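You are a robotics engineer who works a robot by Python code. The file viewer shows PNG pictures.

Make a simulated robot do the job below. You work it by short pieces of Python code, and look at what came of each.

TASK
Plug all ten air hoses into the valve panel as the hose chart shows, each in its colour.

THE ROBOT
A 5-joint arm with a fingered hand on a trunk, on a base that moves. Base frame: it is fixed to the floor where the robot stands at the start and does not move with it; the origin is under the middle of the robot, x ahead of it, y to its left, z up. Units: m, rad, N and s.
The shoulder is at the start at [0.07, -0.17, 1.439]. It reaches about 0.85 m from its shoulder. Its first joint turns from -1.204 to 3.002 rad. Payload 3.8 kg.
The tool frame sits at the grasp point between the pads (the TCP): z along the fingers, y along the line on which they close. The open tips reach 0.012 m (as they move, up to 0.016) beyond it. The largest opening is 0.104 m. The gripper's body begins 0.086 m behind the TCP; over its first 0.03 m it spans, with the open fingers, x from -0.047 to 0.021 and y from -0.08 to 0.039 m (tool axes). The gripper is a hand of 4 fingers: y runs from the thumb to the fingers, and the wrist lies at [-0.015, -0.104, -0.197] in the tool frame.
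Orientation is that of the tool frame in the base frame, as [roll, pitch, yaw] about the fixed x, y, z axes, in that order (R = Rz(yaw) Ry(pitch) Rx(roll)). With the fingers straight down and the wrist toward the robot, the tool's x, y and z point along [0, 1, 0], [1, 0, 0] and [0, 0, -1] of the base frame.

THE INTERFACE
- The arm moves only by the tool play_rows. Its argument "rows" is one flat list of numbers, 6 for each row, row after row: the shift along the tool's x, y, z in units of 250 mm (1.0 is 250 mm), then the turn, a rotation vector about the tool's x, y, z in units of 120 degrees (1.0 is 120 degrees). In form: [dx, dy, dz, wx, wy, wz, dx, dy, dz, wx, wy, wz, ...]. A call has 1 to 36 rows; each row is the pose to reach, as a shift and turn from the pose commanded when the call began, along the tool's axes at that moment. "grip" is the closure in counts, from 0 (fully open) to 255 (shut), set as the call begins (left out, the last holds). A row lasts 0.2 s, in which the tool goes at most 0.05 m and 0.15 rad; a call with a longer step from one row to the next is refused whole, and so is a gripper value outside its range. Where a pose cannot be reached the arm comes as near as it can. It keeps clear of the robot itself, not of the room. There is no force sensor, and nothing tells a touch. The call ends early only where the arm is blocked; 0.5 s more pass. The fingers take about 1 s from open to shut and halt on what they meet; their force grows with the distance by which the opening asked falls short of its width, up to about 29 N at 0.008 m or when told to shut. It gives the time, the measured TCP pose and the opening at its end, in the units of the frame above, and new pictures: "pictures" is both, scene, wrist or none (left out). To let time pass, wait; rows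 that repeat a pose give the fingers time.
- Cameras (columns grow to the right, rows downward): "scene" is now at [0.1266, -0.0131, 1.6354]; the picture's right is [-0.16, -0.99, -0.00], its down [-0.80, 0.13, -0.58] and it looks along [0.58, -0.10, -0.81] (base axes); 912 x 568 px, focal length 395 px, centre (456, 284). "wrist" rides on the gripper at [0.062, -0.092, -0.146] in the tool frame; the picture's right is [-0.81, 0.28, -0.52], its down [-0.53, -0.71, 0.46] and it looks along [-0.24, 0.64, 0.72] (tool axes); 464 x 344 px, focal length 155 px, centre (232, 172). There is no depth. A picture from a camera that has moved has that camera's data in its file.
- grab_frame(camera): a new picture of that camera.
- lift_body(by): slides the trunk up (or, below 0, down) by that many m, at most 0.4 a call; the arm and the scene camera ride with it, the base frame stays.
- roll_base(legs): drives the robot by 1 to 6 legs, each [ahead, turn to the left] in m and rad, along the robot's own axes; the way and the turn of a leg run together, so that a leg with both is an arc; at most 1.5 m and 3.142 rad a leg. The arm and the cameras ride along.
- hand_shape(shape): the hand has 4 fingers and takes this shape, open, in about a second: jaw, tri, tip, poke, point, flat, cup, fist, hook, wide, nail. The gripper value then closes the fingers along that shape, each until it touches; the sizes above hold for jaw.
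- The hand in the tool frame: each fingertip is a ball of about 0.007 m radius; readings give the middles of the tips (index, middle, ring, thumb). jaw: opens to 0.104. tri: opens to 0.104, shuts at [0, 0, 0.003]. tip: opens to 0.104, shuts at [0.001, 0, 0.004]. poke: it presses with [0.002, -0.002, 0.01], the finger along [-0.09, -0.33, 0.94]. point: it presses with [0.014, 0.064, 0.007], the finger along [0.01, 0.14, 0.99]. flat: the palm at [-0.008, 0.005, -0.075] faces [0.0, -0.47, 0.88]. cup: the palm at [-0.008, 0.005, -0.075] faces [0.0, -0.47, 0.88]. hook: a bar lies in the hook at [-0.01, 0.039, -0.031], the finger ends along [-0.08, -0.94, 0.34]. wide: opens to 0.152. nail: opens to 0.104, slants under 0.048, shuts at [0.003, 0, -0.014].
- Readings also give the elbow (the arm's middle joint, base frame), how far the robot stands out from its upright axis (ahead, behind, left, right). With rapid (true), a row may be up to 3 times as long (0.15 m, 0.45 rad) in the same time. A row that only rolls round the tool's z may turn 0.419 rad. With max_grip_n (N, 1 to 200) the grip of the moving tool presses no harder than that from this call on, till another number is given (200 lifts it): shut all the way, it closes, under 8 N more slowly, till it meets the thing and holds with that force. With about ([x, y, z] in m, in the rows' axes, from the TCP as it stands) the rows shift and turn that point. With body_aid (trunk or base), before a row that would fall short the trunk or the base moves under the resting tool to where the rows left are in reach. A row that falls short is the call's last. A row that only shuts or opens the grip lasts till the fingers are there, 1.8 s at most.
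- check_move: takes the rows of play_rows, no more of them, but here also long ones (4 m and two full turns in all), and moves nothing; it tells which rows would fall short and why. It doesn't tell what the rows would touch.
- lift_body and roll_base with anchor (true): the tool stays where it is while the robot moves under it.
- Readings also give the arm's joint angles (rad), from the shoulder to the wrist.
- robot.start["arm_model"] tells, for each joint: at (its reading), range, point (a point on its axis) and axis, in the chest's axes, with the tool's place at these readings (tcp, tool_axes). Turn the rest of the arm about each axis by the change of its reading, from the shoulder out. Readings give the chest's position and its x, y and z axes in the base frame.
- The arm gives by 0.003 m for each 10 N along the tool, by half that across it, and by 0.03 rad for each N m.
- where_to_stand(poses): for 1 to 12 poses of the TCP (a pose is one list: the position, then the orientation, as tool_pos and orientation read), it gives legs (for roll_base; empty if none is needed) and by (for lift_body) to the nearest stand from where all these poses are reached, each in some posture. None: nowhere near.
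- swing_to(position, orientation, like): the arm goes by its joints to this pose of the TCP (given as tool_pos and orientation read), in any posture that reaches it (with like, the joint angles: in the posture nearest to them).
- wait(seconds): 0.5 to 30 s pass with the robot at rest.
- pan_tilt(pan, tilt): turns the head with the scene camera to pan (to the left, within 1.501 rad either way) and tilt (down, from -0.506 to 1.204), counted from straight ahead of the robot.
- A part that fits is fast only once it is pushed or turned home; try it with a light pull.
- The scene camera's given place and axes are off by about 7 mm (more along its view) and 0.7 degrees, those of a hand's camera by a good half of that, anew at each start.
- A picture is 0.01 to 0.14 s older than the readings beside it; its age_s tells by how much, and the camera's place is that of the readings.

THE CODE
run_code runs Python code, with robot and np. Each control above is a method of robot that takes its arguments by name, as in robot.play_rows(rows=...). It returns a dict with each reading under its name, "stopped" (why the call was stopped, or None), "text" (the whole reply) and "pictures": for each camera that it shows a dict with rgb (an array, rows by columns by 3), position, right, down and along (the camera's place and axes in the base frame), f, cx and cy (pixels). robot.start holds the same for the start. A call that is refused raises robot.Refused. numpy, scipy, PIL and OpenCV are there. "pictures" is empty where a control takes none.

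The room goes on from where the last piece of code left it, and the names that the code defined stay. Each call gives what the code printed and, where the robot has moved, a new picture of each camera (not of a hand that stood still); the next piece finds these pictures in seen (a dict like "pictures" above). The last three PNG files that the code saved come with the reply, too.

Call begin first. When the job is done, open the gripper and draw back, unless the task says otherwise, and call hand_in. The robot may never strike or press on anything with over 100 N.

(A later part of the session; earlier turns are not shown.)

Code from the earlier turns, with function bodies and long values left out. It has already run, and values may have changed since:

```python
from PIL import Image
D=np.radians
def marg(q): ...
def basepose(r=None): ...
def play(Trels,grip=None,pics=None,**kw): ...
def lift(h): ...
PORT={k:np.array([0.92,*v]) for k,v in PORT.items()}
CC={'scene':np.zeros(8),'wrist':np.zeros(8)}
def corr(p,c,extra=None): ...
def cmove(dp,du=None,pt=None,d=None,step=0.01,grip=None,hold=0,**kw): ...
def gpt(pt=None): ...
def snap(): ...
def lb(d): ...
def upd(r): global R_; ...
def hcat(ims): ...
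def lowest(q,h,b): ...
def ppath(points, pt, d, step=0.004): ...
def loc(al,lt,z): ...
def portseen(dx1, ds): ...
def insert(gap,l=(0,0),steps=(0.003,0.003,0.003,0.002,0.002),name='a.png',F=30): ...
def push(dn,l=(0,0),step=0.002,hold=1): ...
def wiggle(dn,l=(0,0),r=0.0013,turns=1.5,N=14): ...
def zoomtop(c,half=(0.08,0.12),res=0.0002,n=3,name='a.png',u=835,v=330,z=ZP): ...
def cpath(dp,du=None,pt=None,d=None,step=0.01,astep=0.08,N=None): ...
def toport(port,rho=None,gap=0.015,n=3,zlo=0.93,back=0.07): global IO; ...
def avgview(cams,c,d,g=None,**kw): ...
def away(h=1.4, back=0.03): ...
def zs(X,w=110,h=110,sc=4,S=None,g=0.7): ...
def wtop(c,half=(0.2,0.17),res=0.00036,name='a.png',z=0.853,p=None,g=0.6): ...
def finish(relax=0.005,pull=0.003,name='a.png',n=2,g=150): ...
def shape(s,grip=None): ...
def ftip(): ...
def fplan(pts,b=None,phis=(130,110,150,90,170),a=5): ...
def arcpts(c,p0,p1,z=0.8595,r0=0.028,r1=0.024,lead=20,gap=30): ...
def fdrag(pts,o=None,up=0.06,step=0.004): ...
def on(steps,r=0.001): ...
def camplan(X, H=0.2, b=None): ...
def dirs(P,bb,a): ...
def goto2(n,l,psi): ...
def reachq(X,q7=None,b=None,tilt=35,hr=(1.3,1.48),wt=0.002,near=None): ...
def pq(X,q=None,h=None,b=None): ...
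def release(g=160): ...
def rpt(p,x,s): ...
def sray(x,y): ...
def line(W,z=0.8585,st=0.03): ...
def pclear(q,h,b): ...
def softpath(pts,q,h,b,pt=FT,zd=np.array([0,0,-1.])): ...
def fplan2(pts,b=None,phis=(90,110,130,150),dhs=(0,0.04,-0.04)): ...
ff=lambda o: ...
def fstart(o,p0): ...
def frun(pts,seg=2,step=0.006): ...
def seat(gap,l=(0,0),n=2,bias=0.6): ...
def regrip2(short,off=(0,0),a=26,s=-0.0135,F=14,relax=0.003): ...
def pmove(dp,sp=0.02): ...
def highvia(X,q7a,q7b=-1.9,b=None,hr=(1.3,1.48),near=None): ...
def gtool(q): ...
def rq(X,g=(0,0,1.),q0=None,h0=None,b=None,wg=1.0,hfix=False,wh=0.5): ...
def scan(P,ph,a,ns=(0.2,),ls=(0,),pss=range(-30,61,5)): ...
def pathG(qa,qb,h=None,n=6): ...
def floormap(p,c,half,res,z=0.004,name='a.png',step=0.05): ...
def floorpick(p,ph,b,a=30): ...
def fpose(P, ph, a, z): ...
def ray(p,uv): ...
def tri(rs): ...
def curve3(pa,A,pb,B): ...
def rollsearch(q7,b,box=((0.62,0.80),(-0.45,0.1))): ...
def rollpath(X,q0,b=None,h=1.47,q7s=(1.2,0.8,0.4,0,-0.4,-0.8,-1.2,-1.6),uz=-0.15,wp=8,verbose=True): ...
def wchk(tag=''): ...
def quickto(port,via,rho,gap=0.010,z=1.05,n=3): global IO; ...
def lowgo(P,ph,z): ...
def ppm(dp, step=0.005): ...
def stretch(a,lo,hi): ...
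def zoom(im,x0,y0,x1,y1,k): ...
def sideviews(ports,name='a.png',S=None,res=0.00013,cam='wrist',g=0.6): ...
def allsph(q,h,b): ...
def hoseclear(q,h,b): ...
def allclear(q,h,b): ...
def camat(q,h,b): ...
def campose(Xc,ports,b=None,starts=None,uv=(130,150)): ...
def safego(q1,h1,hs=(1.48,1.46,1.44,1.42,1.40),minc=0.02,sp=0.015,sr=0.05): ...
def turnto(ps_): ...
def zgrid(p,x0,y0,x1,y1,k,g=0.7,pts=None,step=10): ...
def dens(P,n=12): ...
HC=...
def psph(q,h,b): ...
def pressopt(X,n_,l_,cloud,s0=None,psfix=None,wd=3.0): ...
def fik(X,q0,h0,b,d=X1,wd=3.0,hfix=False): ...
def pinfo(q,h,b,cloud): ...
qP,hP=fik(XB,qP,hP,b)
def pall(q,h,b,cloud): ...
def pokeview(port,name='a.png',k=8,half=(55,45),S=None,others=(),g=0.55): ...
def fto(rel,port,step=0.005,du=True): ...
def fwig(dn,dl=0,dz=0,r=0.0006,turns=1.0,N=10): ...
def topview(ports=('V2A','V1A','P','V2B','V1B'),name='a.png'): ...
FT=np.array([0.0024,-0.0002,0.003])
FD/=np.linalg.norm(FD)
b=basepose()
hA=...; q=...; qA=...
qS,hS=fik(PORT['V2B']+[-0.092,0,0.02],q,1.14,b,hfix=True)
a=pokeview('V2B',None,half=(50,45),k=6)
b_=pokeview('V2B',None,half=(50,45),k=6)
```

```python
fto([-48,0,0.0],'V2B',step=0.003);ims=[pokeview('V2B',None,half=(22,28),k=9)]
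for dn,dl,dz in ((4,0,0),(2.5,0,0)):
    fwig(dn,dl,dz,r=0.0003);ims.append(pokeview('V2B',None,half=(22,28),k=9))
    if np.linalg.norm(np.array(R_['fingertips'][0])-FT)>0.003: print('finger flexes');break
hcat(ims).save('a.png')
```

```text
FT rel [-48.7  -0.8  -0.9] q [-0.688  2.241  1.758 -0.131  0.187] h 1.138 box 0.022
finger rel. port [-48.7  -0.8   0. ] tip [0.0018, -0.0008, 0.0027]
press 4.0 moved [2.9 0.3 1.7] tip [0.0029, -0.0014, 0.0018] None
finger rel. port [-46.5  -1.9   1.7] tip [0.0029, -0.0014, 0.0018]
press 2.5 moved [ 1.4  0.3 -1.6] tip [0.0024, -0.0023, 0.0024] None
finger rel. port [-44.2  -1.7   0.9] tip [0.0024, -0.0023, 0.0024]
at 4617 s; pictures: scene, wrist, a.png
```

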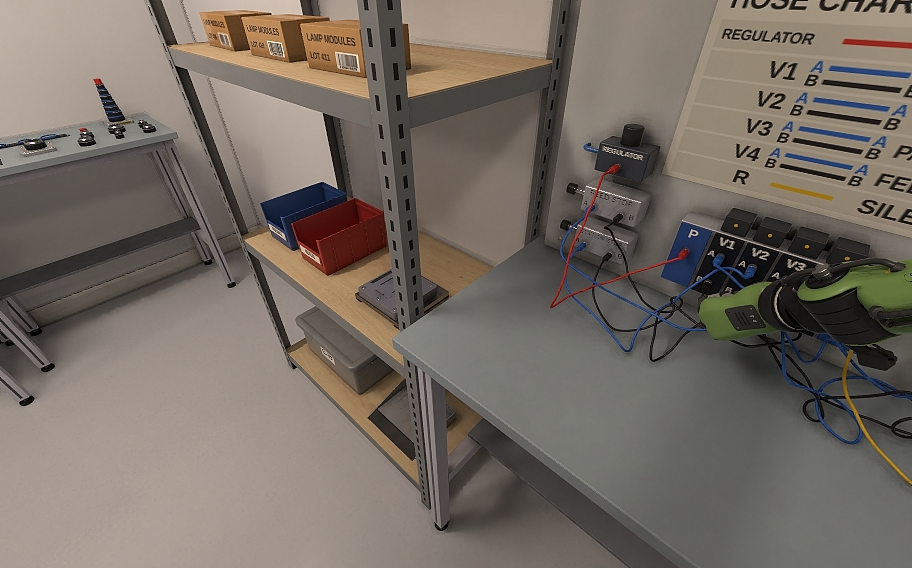

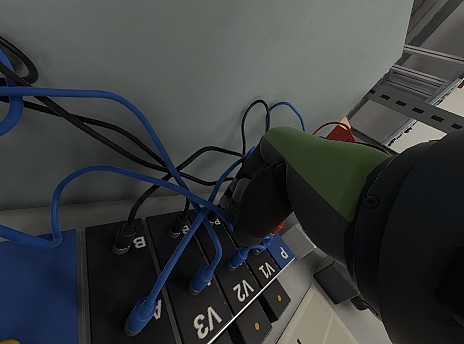

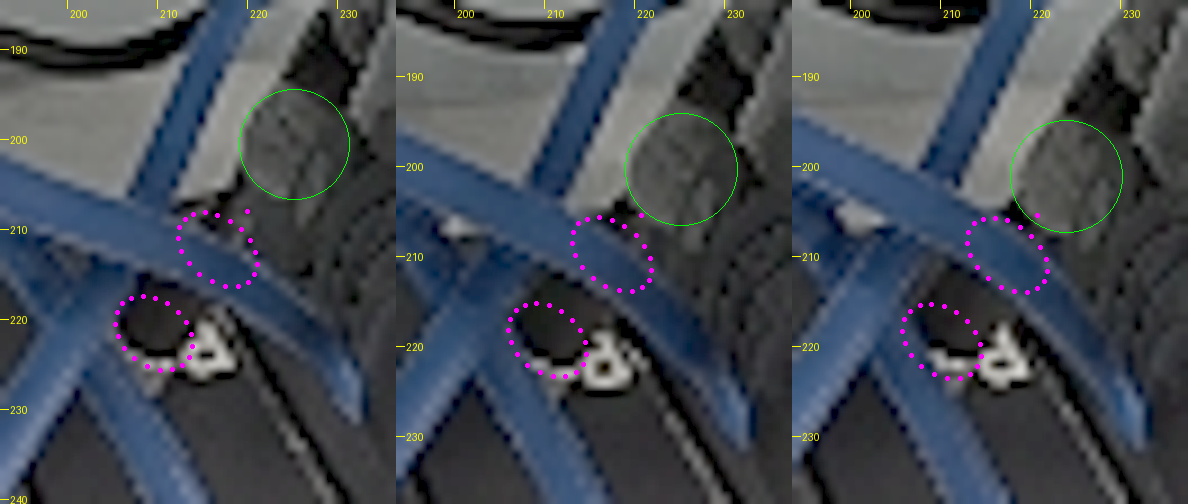

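```python
ims=[]
for dn,dl,dz in ((2.5,1.0,-0.5),(2.5,0,0),(2.0,0,0)):
    fwig(dn,dl,dz,r=0.0003);ims.append(pokeview('V2B',None,half=(22,28),k=9))
    if np.linalg.norm(np.array(R_['fingertips'][0])-FT)>0.005: print('finger flexes');break
hcat(ims).save('a.png')
```

```text
press 2.5 moved [ 3.2  1.  -0.6] tip [0.002, 0.0007, 0.0034] None
finger rel. port [-41.2   1.7  -1.8] tip [0.002, 0.0007, 0.0034]
press 2.5 moved [1.5 2.8 0.1] tip [0.0035, -0.0064, 0.0002] None
finger rel. port [-40.1  -1.6   3.2] tip [0.0035, -0.0064, 0.0002]
finger flexes
at 4622 s; pictures: scene, wrist, a.png
```

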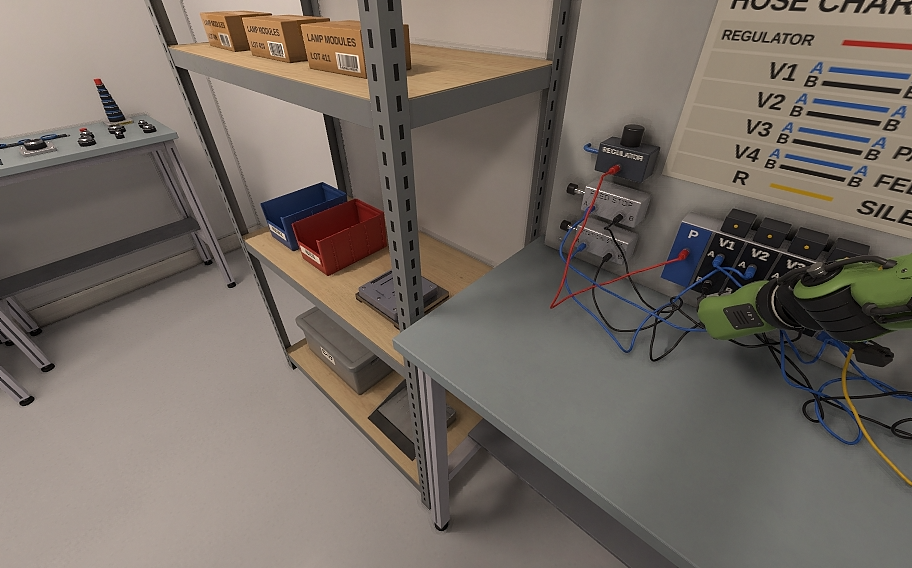

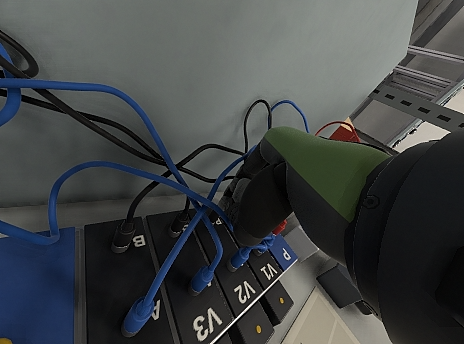

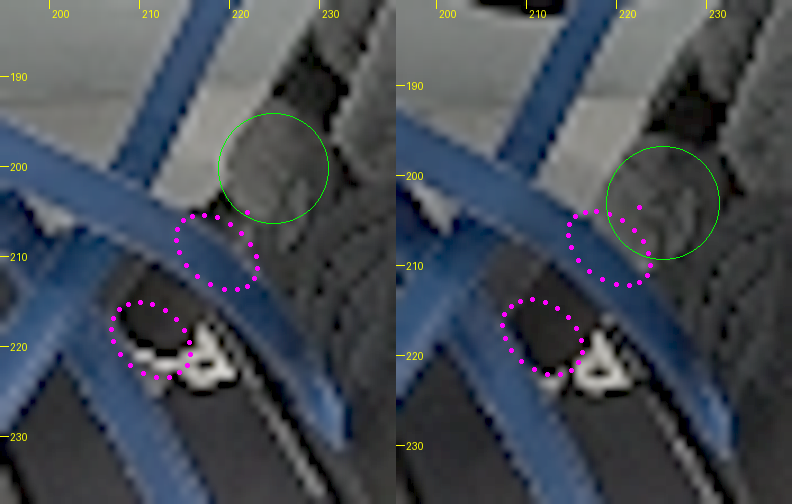

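```python
ims=[]
for dn,dl,dz in ((1.5,1.5,-3.0),(2.0,0.5,-0.8)):
    fwig(dn,dl,dz,r=0.0003);ims.append(pokeview('V2B',None,half=(22,28),k=9))
hcat(ims).save('a.png')
```

```text
press 1.5 moved [-0.1 -1.3 -3.5] tip [0.0035, -0.0078, -0.0006] None
finger rel. port [-40.4  -3.9   1. ] tip [0.0035, -0.0078, -0.0006]
press 2.0 moved [ 0.1  1.8 -0.5] tip [0.0041, -0.0091, -0.0019] None
finger rel. port [-41.   -3.6   1.6] tip [0.0041, -0.0091, -0.0019]
at 4627 s; pictures: scene, wrist, a.png
```

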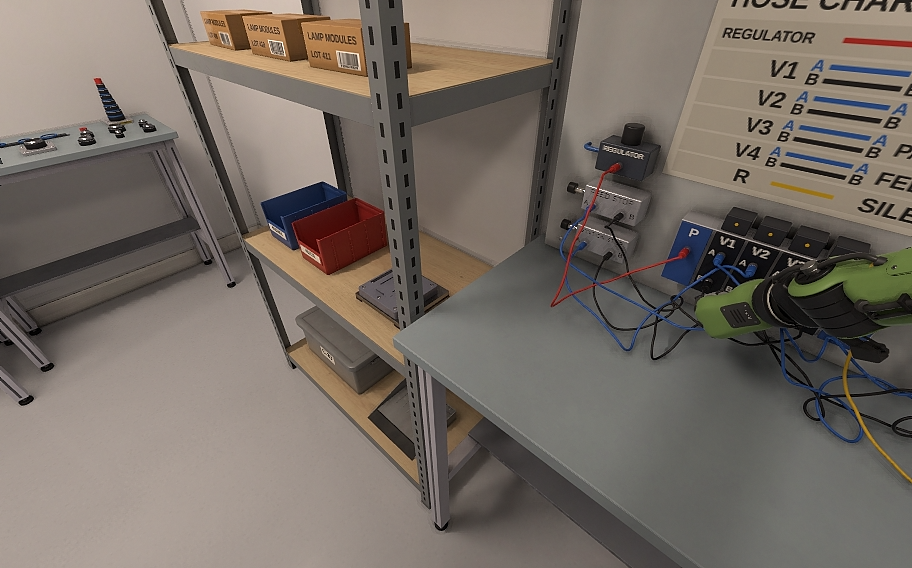

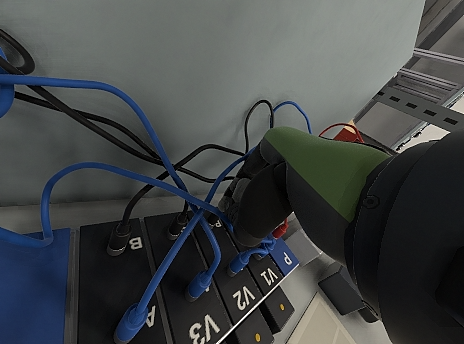

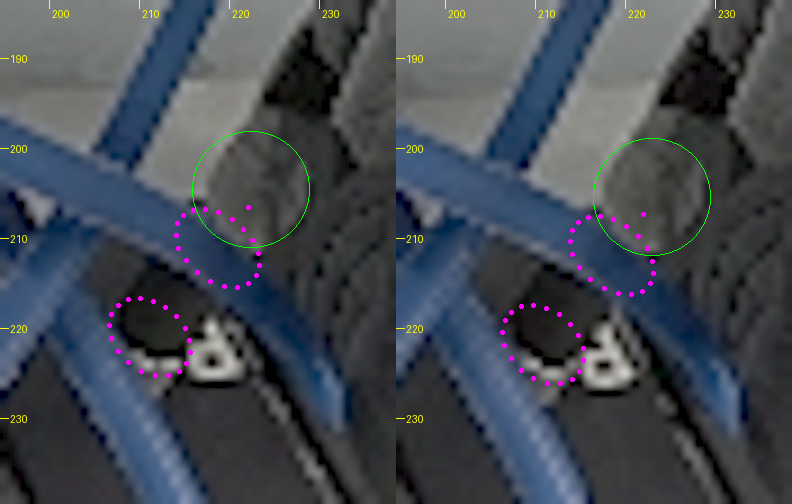

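```python
fwig(0.0,2.5,0,r=0.0003)
cmove([-0.009,0,0],None,FT,FD,step=0.002,hold=1);cmove([-0.010,-0.002,0.005],None,FT,FD,step=0.003,hold=1)
fto([-74,0,12],'V2B');fto([-92,0,20],'V2B');Image.fromarray(zoom(snap()['wrist']['rgb'],0,100,300,344,4)).save('b.png');lift(1.19);topview(('V2A','V1A','P','V2B','V1B'));
```

```text
press 0.0 moved [0.3 2.1 0.1] tip [0.005, -0.0101, -0.0012] None
FT rel [-74.9  -0.5  10.9] q [-0.581  2.11   1.883 -0.201  0.127] h 1.139 box 0.049
FT rel [-93.5   1.1  19.9] q [-0.494  1.972  1.963 -0.239  0.056] h 1.141 box 0.070
via h 1.36 c 0.034
t=4646 base n 0.120 l -0.179 psi 44.1 h 1.274 q [-0.965  2.368  1.126  1.389 -1.173] tcp [ 0.7539 -0.0889  1.0707] w 0.0 out [0.585, 0.272, 0.309, 0.572]
cam [ 0.883 -0.162  1.171]
at 4646 s; pictures: scene, wrist, b.png, a.png
```

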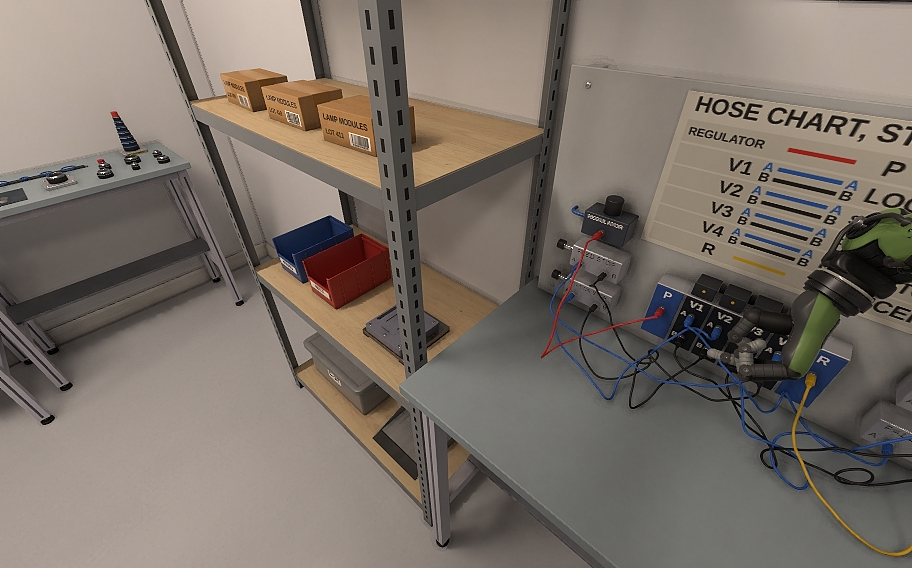

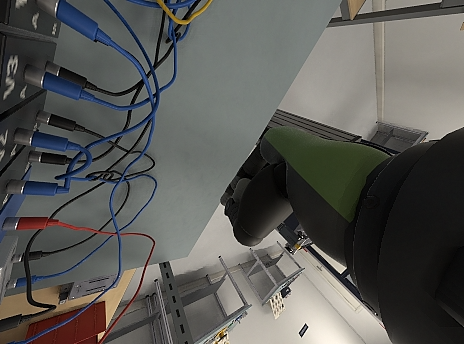

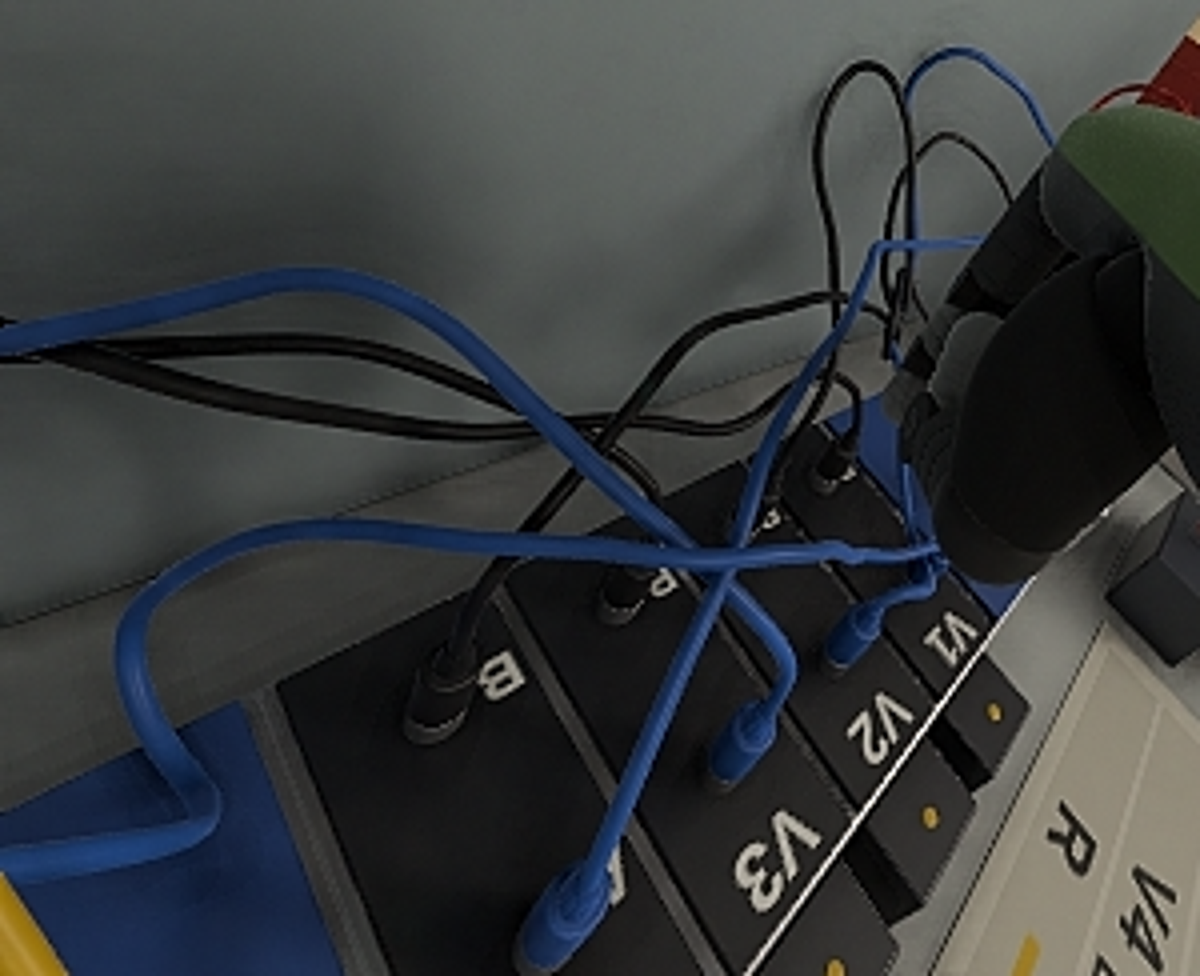

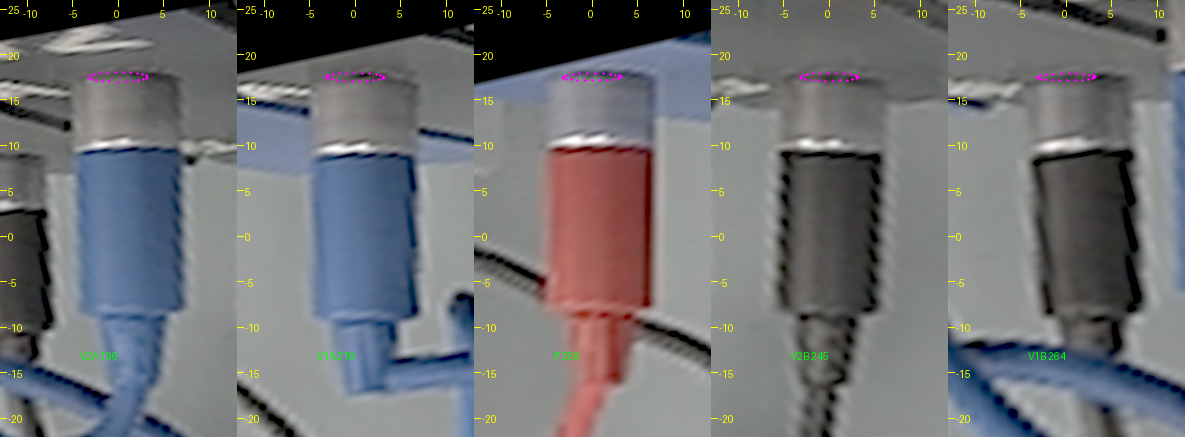

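```python
b=basepose();play([np.eye(4)],grip=0,max_grip_n=200)
qA,hA=fik(PORT['V1A']+[-0.038,0.002,-0.002],qP,1.14,b,hfix=True);pinfo(qA,hA,b,HC)
qS,hS=fik(PORT['V1A']+[-0.085,0,0.008],qA,1.14,b,hfix=True);pinfo(qS,hS,b,HC)
assert marg(qA)>0.1 and abs(qS[0]-qA[0])<0.25
assert safego(qS,1.30,hs=(1.36,1.42),sp=0.02,sr=0.07);lift(1.19);lift(hS);a=pokeview('V1A',None,half=(50,45),k=6)
fto([-56,0,0],'V1A');b_=pokeview('V1A',None,half=(30,27),k=10);hcat([a,b_]).save('a.png')
```

```text
[-0.68  2.44  1.66 -0.    0.31] h 1.140 tip [ 0.877 -0.03   0.996] dir [1.   0.06 0.02] hose -0.003 (sph 0) box 0.012 m 0.13 s 0.089
[-0.55  2.33  1.89 -0.19  0.35] h 1.140 tip [ 0.83  -0.032  1.006] dir [ 1.  0. -0.] hose 0.043 (sph 0) box 0.059 m 0.23 s 0.101
via h 1.36 c 0.030
t=4654 base n 0.120 l -0.178 psi 44.1 h 1.303 q [-0.562  2.342  1.895 -0.197  0.356] tcp [ 0.8286 -0.0301  1.1696] w 0.0 out [0.624, 0.272, 0.309, 0.487]
finger rel. port [-85.6   2.3   8.1] tip [0.0022, 0.0014, 0.0027]
FT rel [-56.   -0.7  -1.3] q [-0.639  2.403  1.759 -0.096  0.368] h 1.141 box 0.030
finger rel. port [-56.9   0.4  -2. ] tip [0.0022, 0.0014, 0.0027]
at 4659 s; pictures: scene, wrist, a.png
```

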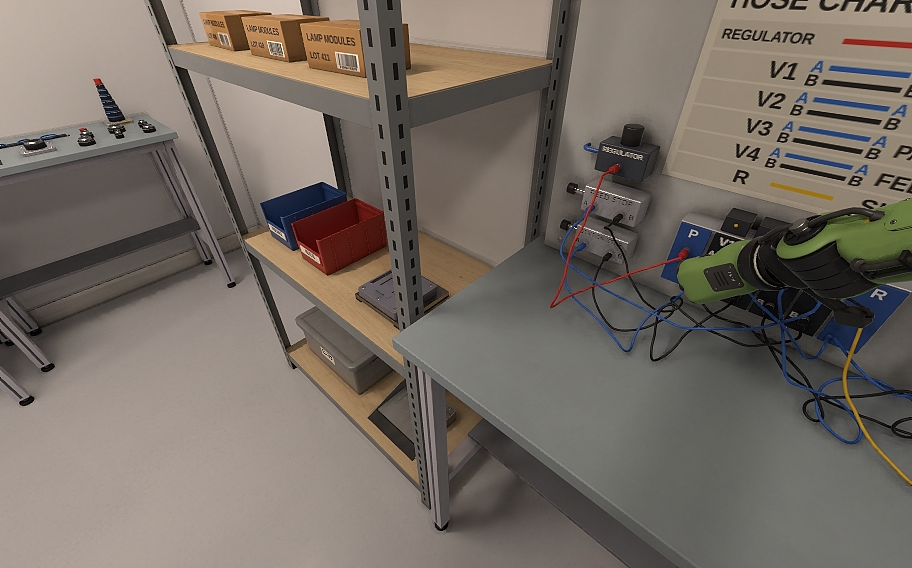

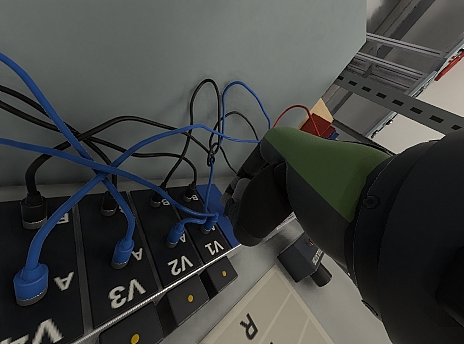

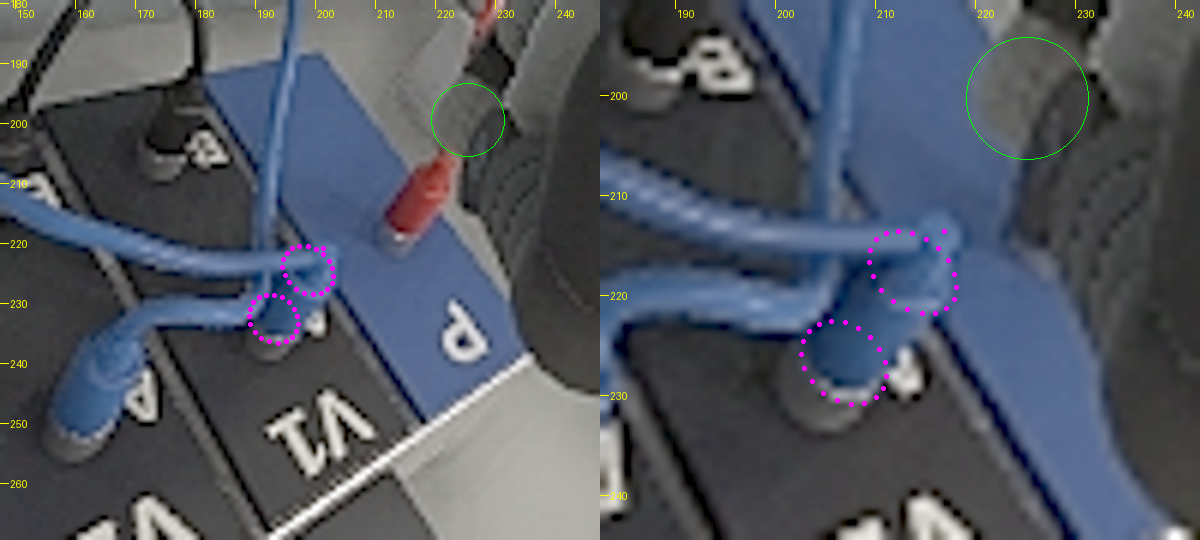

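```python
def pressit(port,aim=(0.5,-1.0),start=-47,nmax=7,over=5.0,tgt=(0,0)):
    fto([start,aim[0],aim[1]],port,step=0.003);ims=[pokeview(port,None,half=(18,26),k=8)];acc=0;flex=False
    for i in range(nmax):
        f=(ftip()-PORT[port])*1e3;flex=np.linalg.norm(np.array(R_['fingertips'][0])-FT)>0.0035
        dl,dz=(np.clip(0.7*(np.array(tgt)-f[1:]),-3,3) if flex else np.clip(0.4*(np.array(aim)-(gpt(FT)-PORT[port])[1:]*1e3),-1,1))
        dn=1.8 if flex else 2.2
        fwig(dn,dl,dz,r=0.0003);ims.append(pokeview(port,None,half=(18,26),k=8))
        if flex: acc+=dn
        if acc>=over-1.5 or (gpt(FT)-PORT[port])[0]>-0.036: break
    hcat(ims[-4:]).save('a.png')
pressit('V1A',tgt=(0,-0.5))
```

```text
FT rel [-46.6   0.6   0.4] q [-0.651  2.421  1.716 -0.063  0.379] h 1.137 box 0.020
finger rel. port [-47.4   1.7  -0.4] tip [0.0022, 0.0014, 0.0027]
press 2.2 moved [ 0.9 -1.4 -0.8] tip [0.0022, 0.0014, 0.0027] None
finger rel. port [-46.5   0.3  -1.2] tip [0.0022, 0.0014, 0.0027]
press 2.2 moved [ 2.8  1.3 -3.5] tip [0.0022, 0.0014, 0.0027] None
finger rel. port [-43.7   1.6  -4.7] tip [0.0022, 0.0014, 0.0027]
press 2.2 moved [2.8 0.8 3.3] tip [0.0016, 0.0029, 0.0045] None
finger rel. port [-39.8   4.2  -2.6] tip [0.0016, 0.0029, 0.0045]
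press 1.8 moved [-0.2 -2.   1. ] tip [0.0022, -0.0008, 0.0031] None
finger rel. port [-39.9  -1.    0.9] tip [0.0022, -0.0008, 0.0031]
press 2.2 moved [ 0.7 -0.8 -0. ] tip [0.0024, -0.0017, 0.0025] None
finger rel. port [-39.5  -2.6   1.5] tip [0.0024, -0.0017, 0.0025]
press 2.2 moved [ 0.1  0.7 -0.2] tip [0.0021, 0.0023, 0.0041] None
finger rel. port [-39.5   1.2  -1.6] tip [0.0021, 0.0023, 0.0041]
press 2.2 moved [ 0.4  0.5 -0.5] tip [0.0018, 0.0037, 0.0035] None
finger rel. port [-40.1   2.7  -2.7] tip [0.0018, 0.0037, 0.0035]
at 4677 s; pictures: scene, wrist, a.png
```

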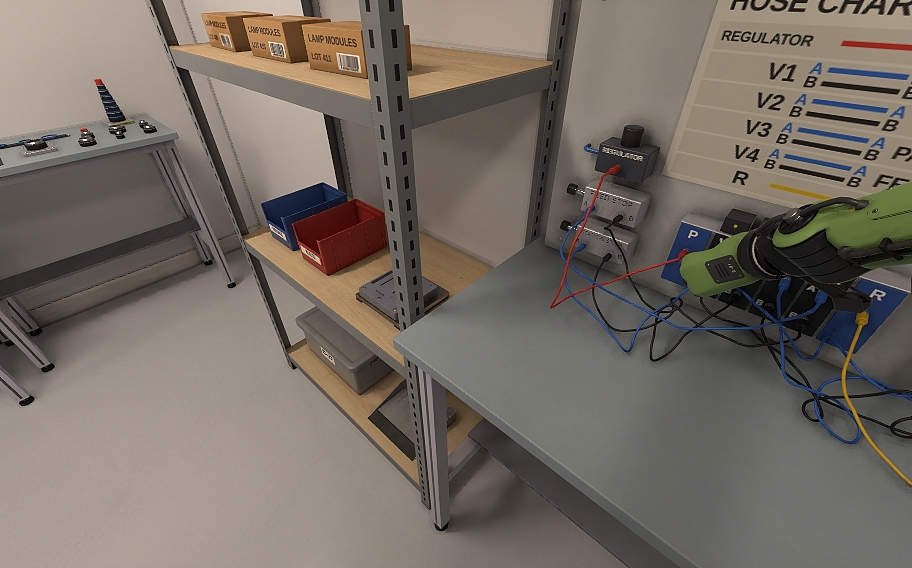

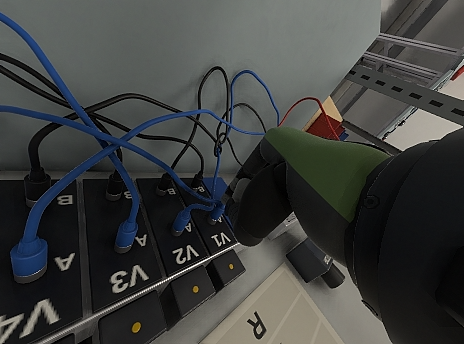

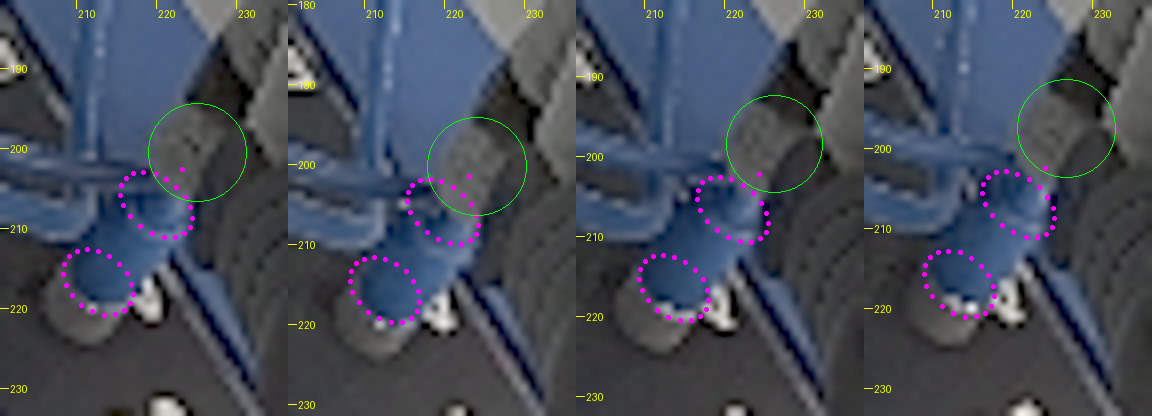

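```python
cmove([-0.012,0,0],None,FT,FD,step=0.003,hold=1);cmove([-0.012,0,0.002],None,FT,FD,step=0.004,hold=1);fto([-85,0,8],'V1A');lift(1.19)
topview(('V2A','V1A','P','V2B','V1B'));
```

```text
FT rel [-83.5   0.7   8.2] q [-0.555  2.334  1.895 -0.195  0.346] h 1.141 box 0.059
via h 1.36 c 0.034
t=4693 base n 0.120 l -0.179 psi 44.1 h 1.274 q [-0.955  2.374  1.129  1.398 -1.161] tcp [ 0.753  -0.0857  1.0721] w 0.0 out [0.586, 0.272, 0.309, 0.57]
cam [ 0.882 -0.159  1.173]
at 4693 s; pictures: scene, wrist, a.png
```

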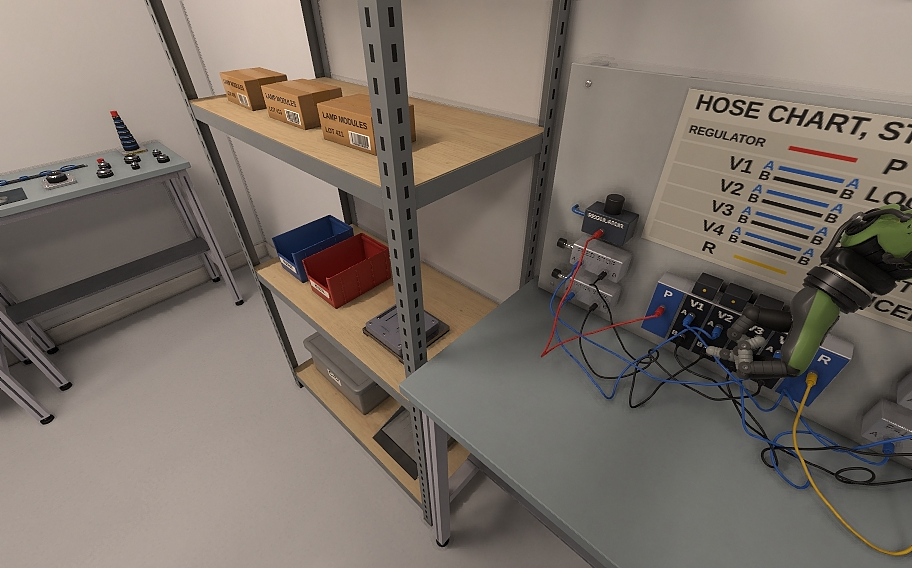

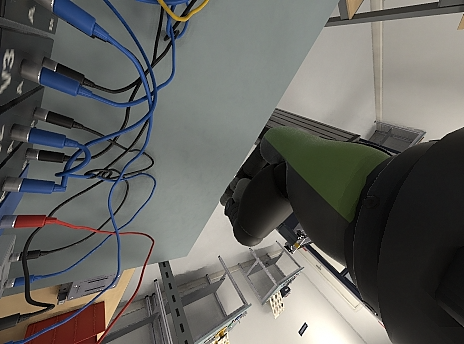

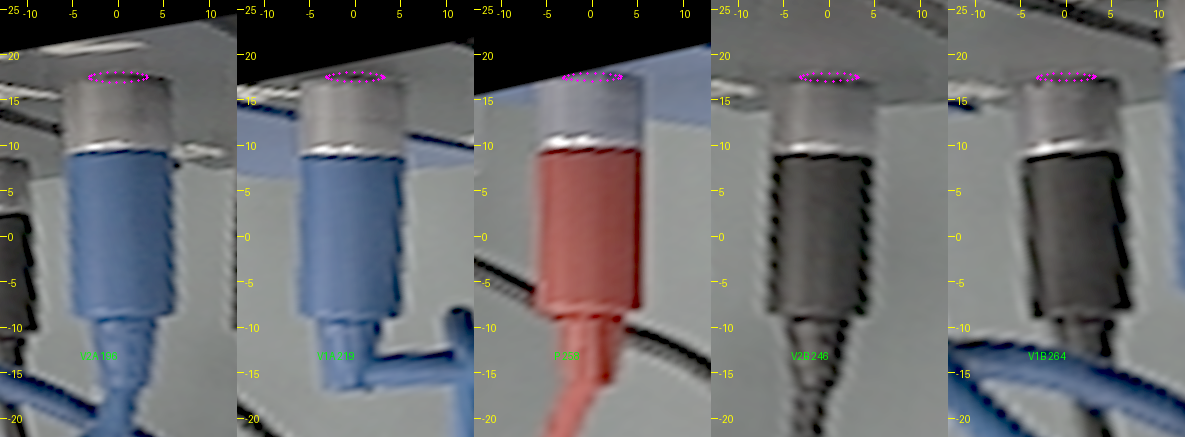

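```python
lift(1.44);assert safego([-0.8,1.9,1.9,0.3,-1.2],1.44,hs=(1.44,),sp=0.02,sr=0.07)
b=basepose();CS={}
for ps_ in (10,20,30):
    print(ps_);CS[ps_]=campose(np.array([0.895,-0.47,1.15]),['LA','LB','PA','PB'],b=(b[0],b[1],D(ps_)),starts=[[-0.6,1.6,1.1,1.2,-1.5,1.35],[-0.8,2.1,1.3,1.1,-1.0,1.3],[-0.6,1.9,1.4,0.7,-0.6,1.3]],uv=(110,130))
```

```text
via h 1.44 c 0.050
t=4698 base n 0.120 l -0.178 psi 44.1 h 1.442 q [-0.798  1.895  1.902  0.293 -1.201] tcp [ 0.6859 -0.0762  1.1379] w 0.0 out [0.491, 0.272, 0.309, 0.563]
10
cost 5.40 [-1.07  2.49  0.82  0.84 -1.82] h 1.236 cam [ 0.85  -0.571  1.236] clear 0.032 tcp [ 0.867 -0.522  1.068] [[178.0, 285.0], [189.0, 255.0], [198.0, 255.0], [207.0, 232.0]]
20
cost 1.46 [-0.99  2.41  0.54  1.7  -1.65] h 1.151 cam [ 0.877 -0.505  1.215] clear 0.033 tcp [ 0.807 -0.416  1.079] [[142.0, 191.0], [153.0, 158.0], [157.0, 165.0], [166.0, 140.0]]
30
cost 0.32 [-0.96  2.21  0.85  1.45 -1.17] h 1.251 cam [ 0.888 -0.463  1.187] clear 0.034 tcp [ 0.823 -0.34   1.078] [[149.0, 174.0], [140.0, 130.0], [148.0, 144.0], [141.0, 108.0]]
at 4698 s; pictures: scene, wrist
```

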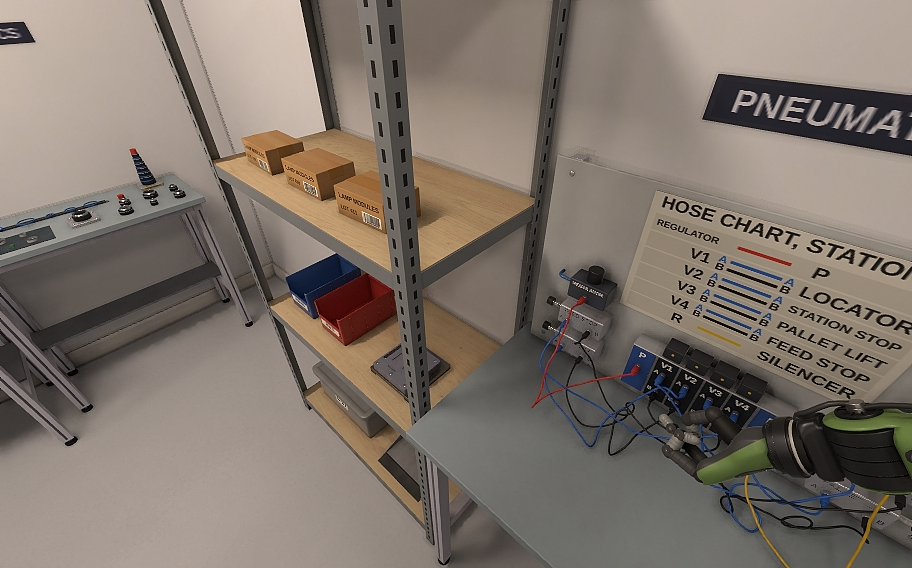

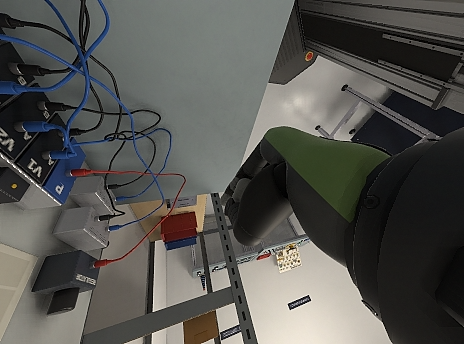

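```python
turnto(30)
C=campose(np.array([0.895,-0.47,1.15]),['LA','LB','PA','PB'],starts=[np.r_[CS[30][0],CS[30][1]]],uv=(110,130))
if safego(C[0],C[1]+0.03,hs=(1.44,1.40,1.48),sp=0.02,sr=0.07):
    L=[]
    for dz in (0,-0.007,-0.007,-0.007):
        if dz: lb(dz)
        L.append(sideviews(['SIL','LA','LB','PA','PB'],None,res=0.00011,g=0.55).astype(float))
    Image.fromarray(np.vstack([L[-1],np.mean(L,0)]).astype(np.uint8)).save('a.png')
```

```text
turn clear 0.186
t=4700 base n 0.121 l -0.178 psi 29.1 h 1.442 q [-0.798  1.895  1.901  0.297 -1.201] tcp [ 0.6928 -0.2253  1.1377] w 0.0 out [0.491, 0.272, 0.309, 0.563]
cost 0.38 [-0.96  2.21  0.85  1.45 -1.17] h 1.251 cam [ 0.883 -0.473  1.186] clear 0.033 tcp [ 0.82  -0.35   1.078] [[147.0, 182.0], [137.0, 139.0], [146.0, 150.0], [139.0, 115.0]]
via h 1.44 c 0.036
t=4705 base n 0.121 l -0.178 psi 29.1 h 1.285 q [-0.956  2.215  0.859  1.443 -1.169] tcp [ 0.819  -0.3494  1.11  ] w 0.0 out [0.543, 0.272, 0.309, 0.671]
cam [ 0.883 -0.475  1.221]
cam [ 0.882 -0.475  1.213]
cam [ 0.883 -0.477  1.207]
cam [ 0.884 -0.477  1.198]
at 4707 s; pictures: scene, wrist, a.png
```

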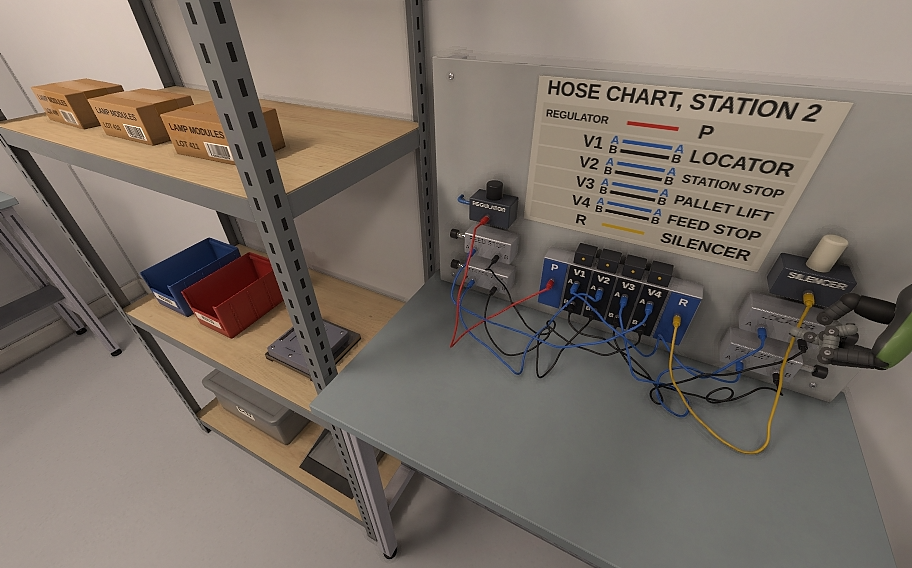

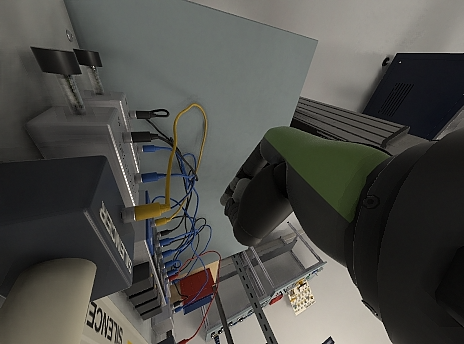

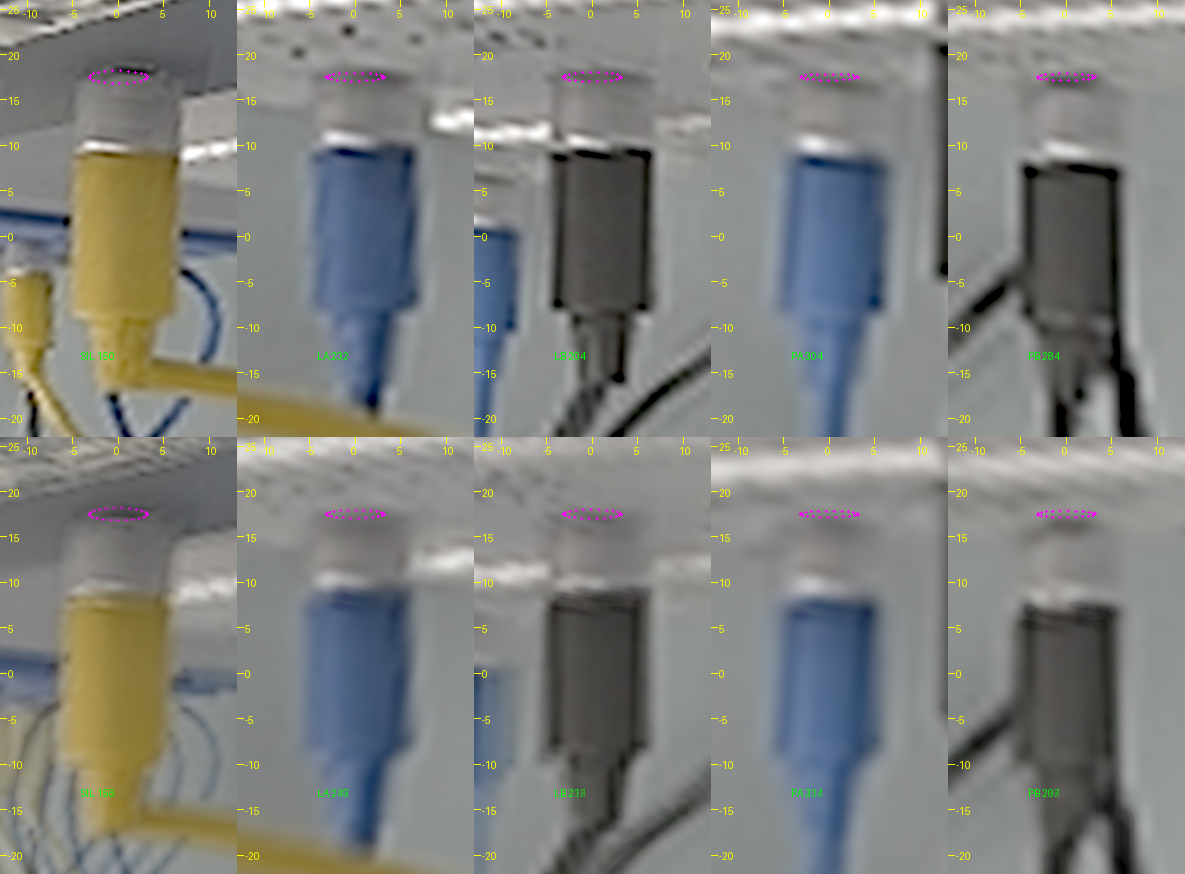

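```python
S=snap();pw2=corr(S['wrist'],CC['wrist']);ps2=corr(S['scene'],CC['scene'])
zgrid(pw2,110,85,230,235,7).save('a.png');zgrid(ps2,640,280,860,470,5).save('b.png')
```

```text
at 4707 s; pictures: a.png, b.png
```

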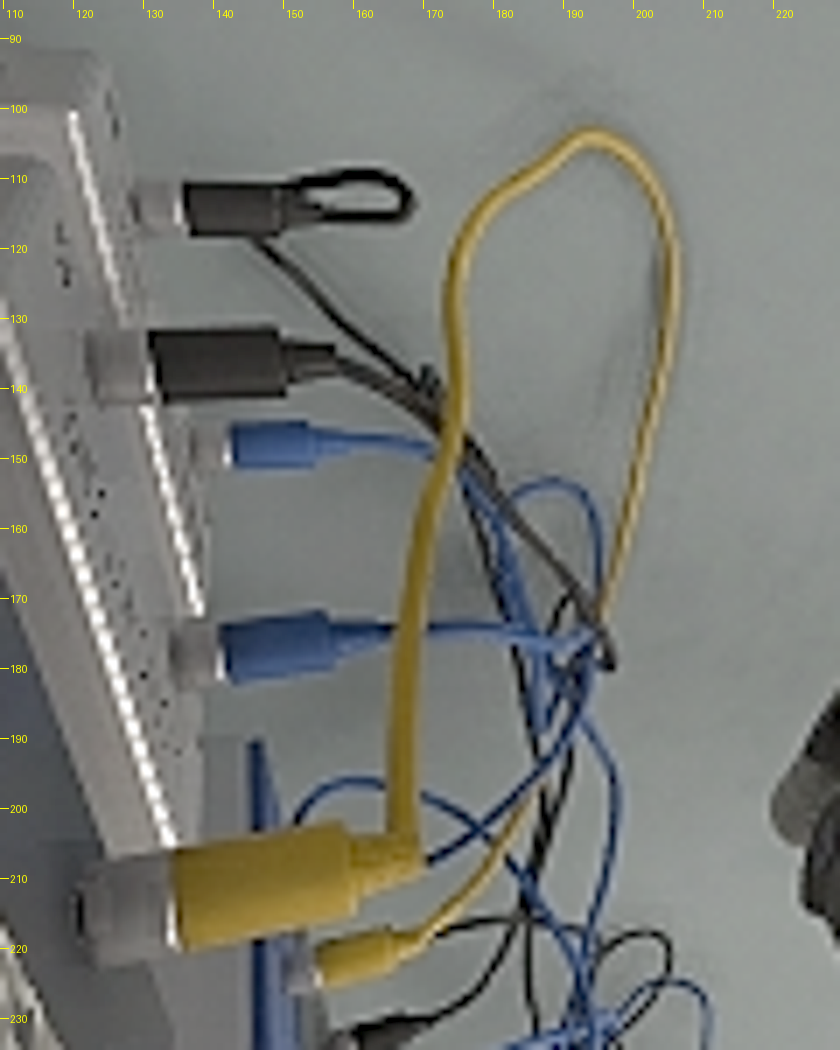

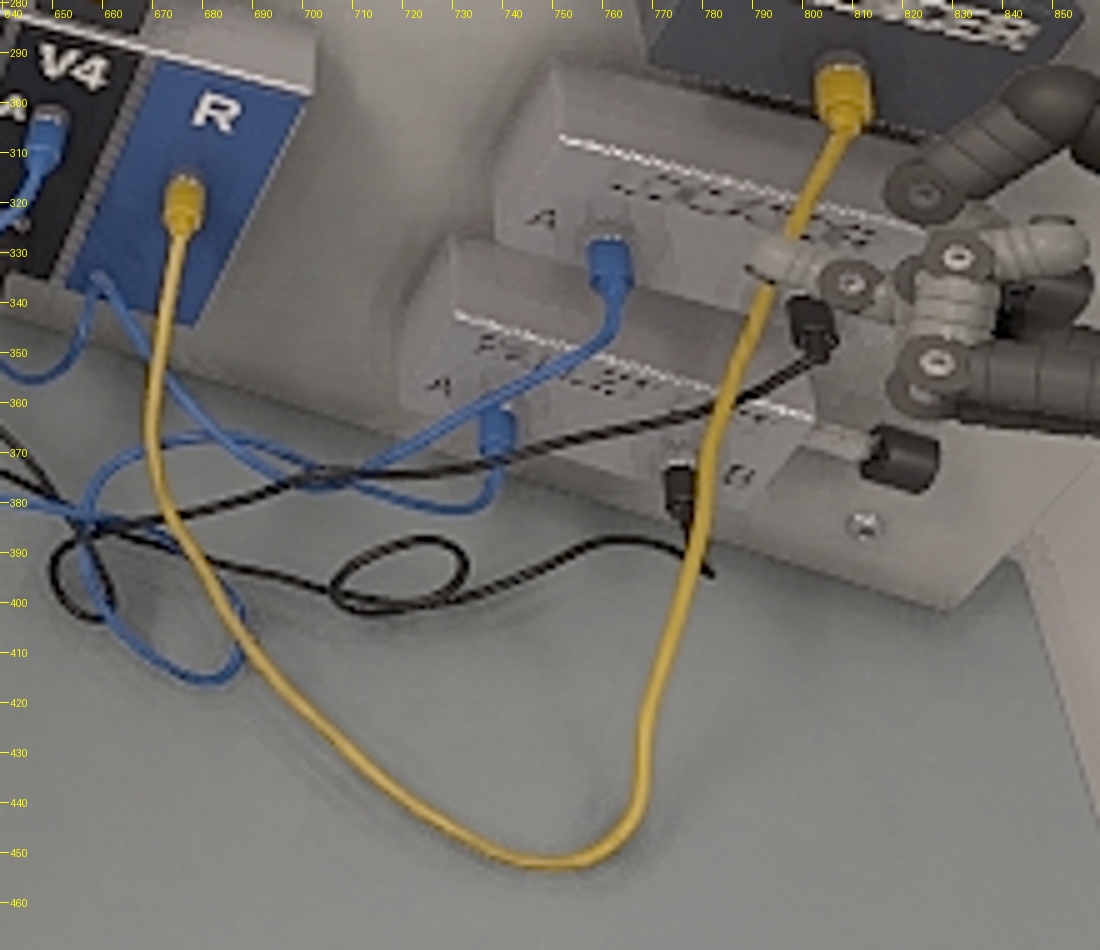

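```python
WC2=dict(Y=[(402,835),(405,700),(420,560),(450,450),(460,370),(455,280),(490,205),(550,155),(600,135),(655,185),(672,280),(650,420),(605,610),(545,760),(490,870),(425,935)],
LBH=[(335,358),(400,395),(460,440),(520,510),(580,590),(610,660)],LAH=[(370,632),(450,628),(530,640),(590,638)],PAH=[(350,440),(430,450),(480,500),(520,600)],K3=[(350,212),(408,200),(360,175),(255,238),(340,325),(410,385)])
SC2=dict(Y=[(845,135),(800,215),(760,310),(720,410),(700,500),(680,600),(650,700),(642,790),(610,845),(550,863),(480,845),(400,785),(300,700),(230,610),(165,500),(152,420),(165,320),(180,240)],
LBH=[(815,362),(740,400),(620,430),(480,465),(320,473),(200,510),(90,530)],LAH=[(612,320),(590,350),(500,400),(400,450),(320,485),(250,455),(180,400),(105,280)],PAH=[(495,470),(480,505),(430,510),(360,485),(280,450),(200,437),(120,460)],K3=[(688,535),(712,572),(670,548),(610,540),(540,570),(450,602),(360,608),(250,578),(130,540)])
H4={}
for k in WC2:
    sc=dens(SC2[k])/5+[639.5,279.5];out=[]
    for w_ in WC2[k]:
        r1=ray(pw2,np.array(w_)/7+[109.5,84.5]);c=[]
        for s_ in sc:
            r2=ray(ps2,s_);X=tri([r1,r2]);c.append((np.linalg.norm(np.cross(X-r1[0],r1[1])),X))
        c=[x for x in c if 0.845<x[1][2]<1.11 and x[1][0]<0.905];e,X=min(c,key=lambda x:x[0]);out.append(X)
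    H4[k]=np.array(out);print(k,np.round(out,3).tolist())
```

```text
Y [[0.884, -0.37, 1.093], [0.876, -0.237, 0.902], [0.875, -0.374, 1.036], [0.865, -0.377, 1.004], [0.859, -0.382, 0.977], [0.856, -0.39, 0.948], [0.842, -0.397, 0.911], [0.821, -0.401, 0.879], [0.8, -0.401, 0.852], [0.791, -0.394, 0.88], [0.799, -0.382, 0.925], [0.822, -0.372, 0.985], [0.811, -0.261, 0.901], [0.863, -0.364, 1.078], [0.874, -0.366, 1.099], [0.881, -0.221, 0.985]]
LBH [[0.883, -0.397, 1.006], [0.873, -0.391, 1.007], [0.863, -0.377, 0.998], [0.85, -0.351, 0.983], [0.833, -0.317, 0.967], [0.822, -0.282, 0.954]]
LAH [[0.883, -0.264, 0.899], [0.869, -0.341, 1.01], [0.852, -0.332, 1.005], [0.826, -0.282, 0.943]]
PAH [[0.881, -0.342, 0.924], [0.863, -0.337, 0.924], [0.851, -0.322, 0.926], [0.843, -0.293, 0.934]]
K3 [[0.875, -0.399, 0.928], [0.862, -0.403, 0.929], [0.871, -0.406, 0.922], [0.897, -0.375, 0.87], [0.879, -0.345, 0.853], [0.862, -0.329, 0.862]]
at 4707 s; pictures: none, as the robot has not moved
```

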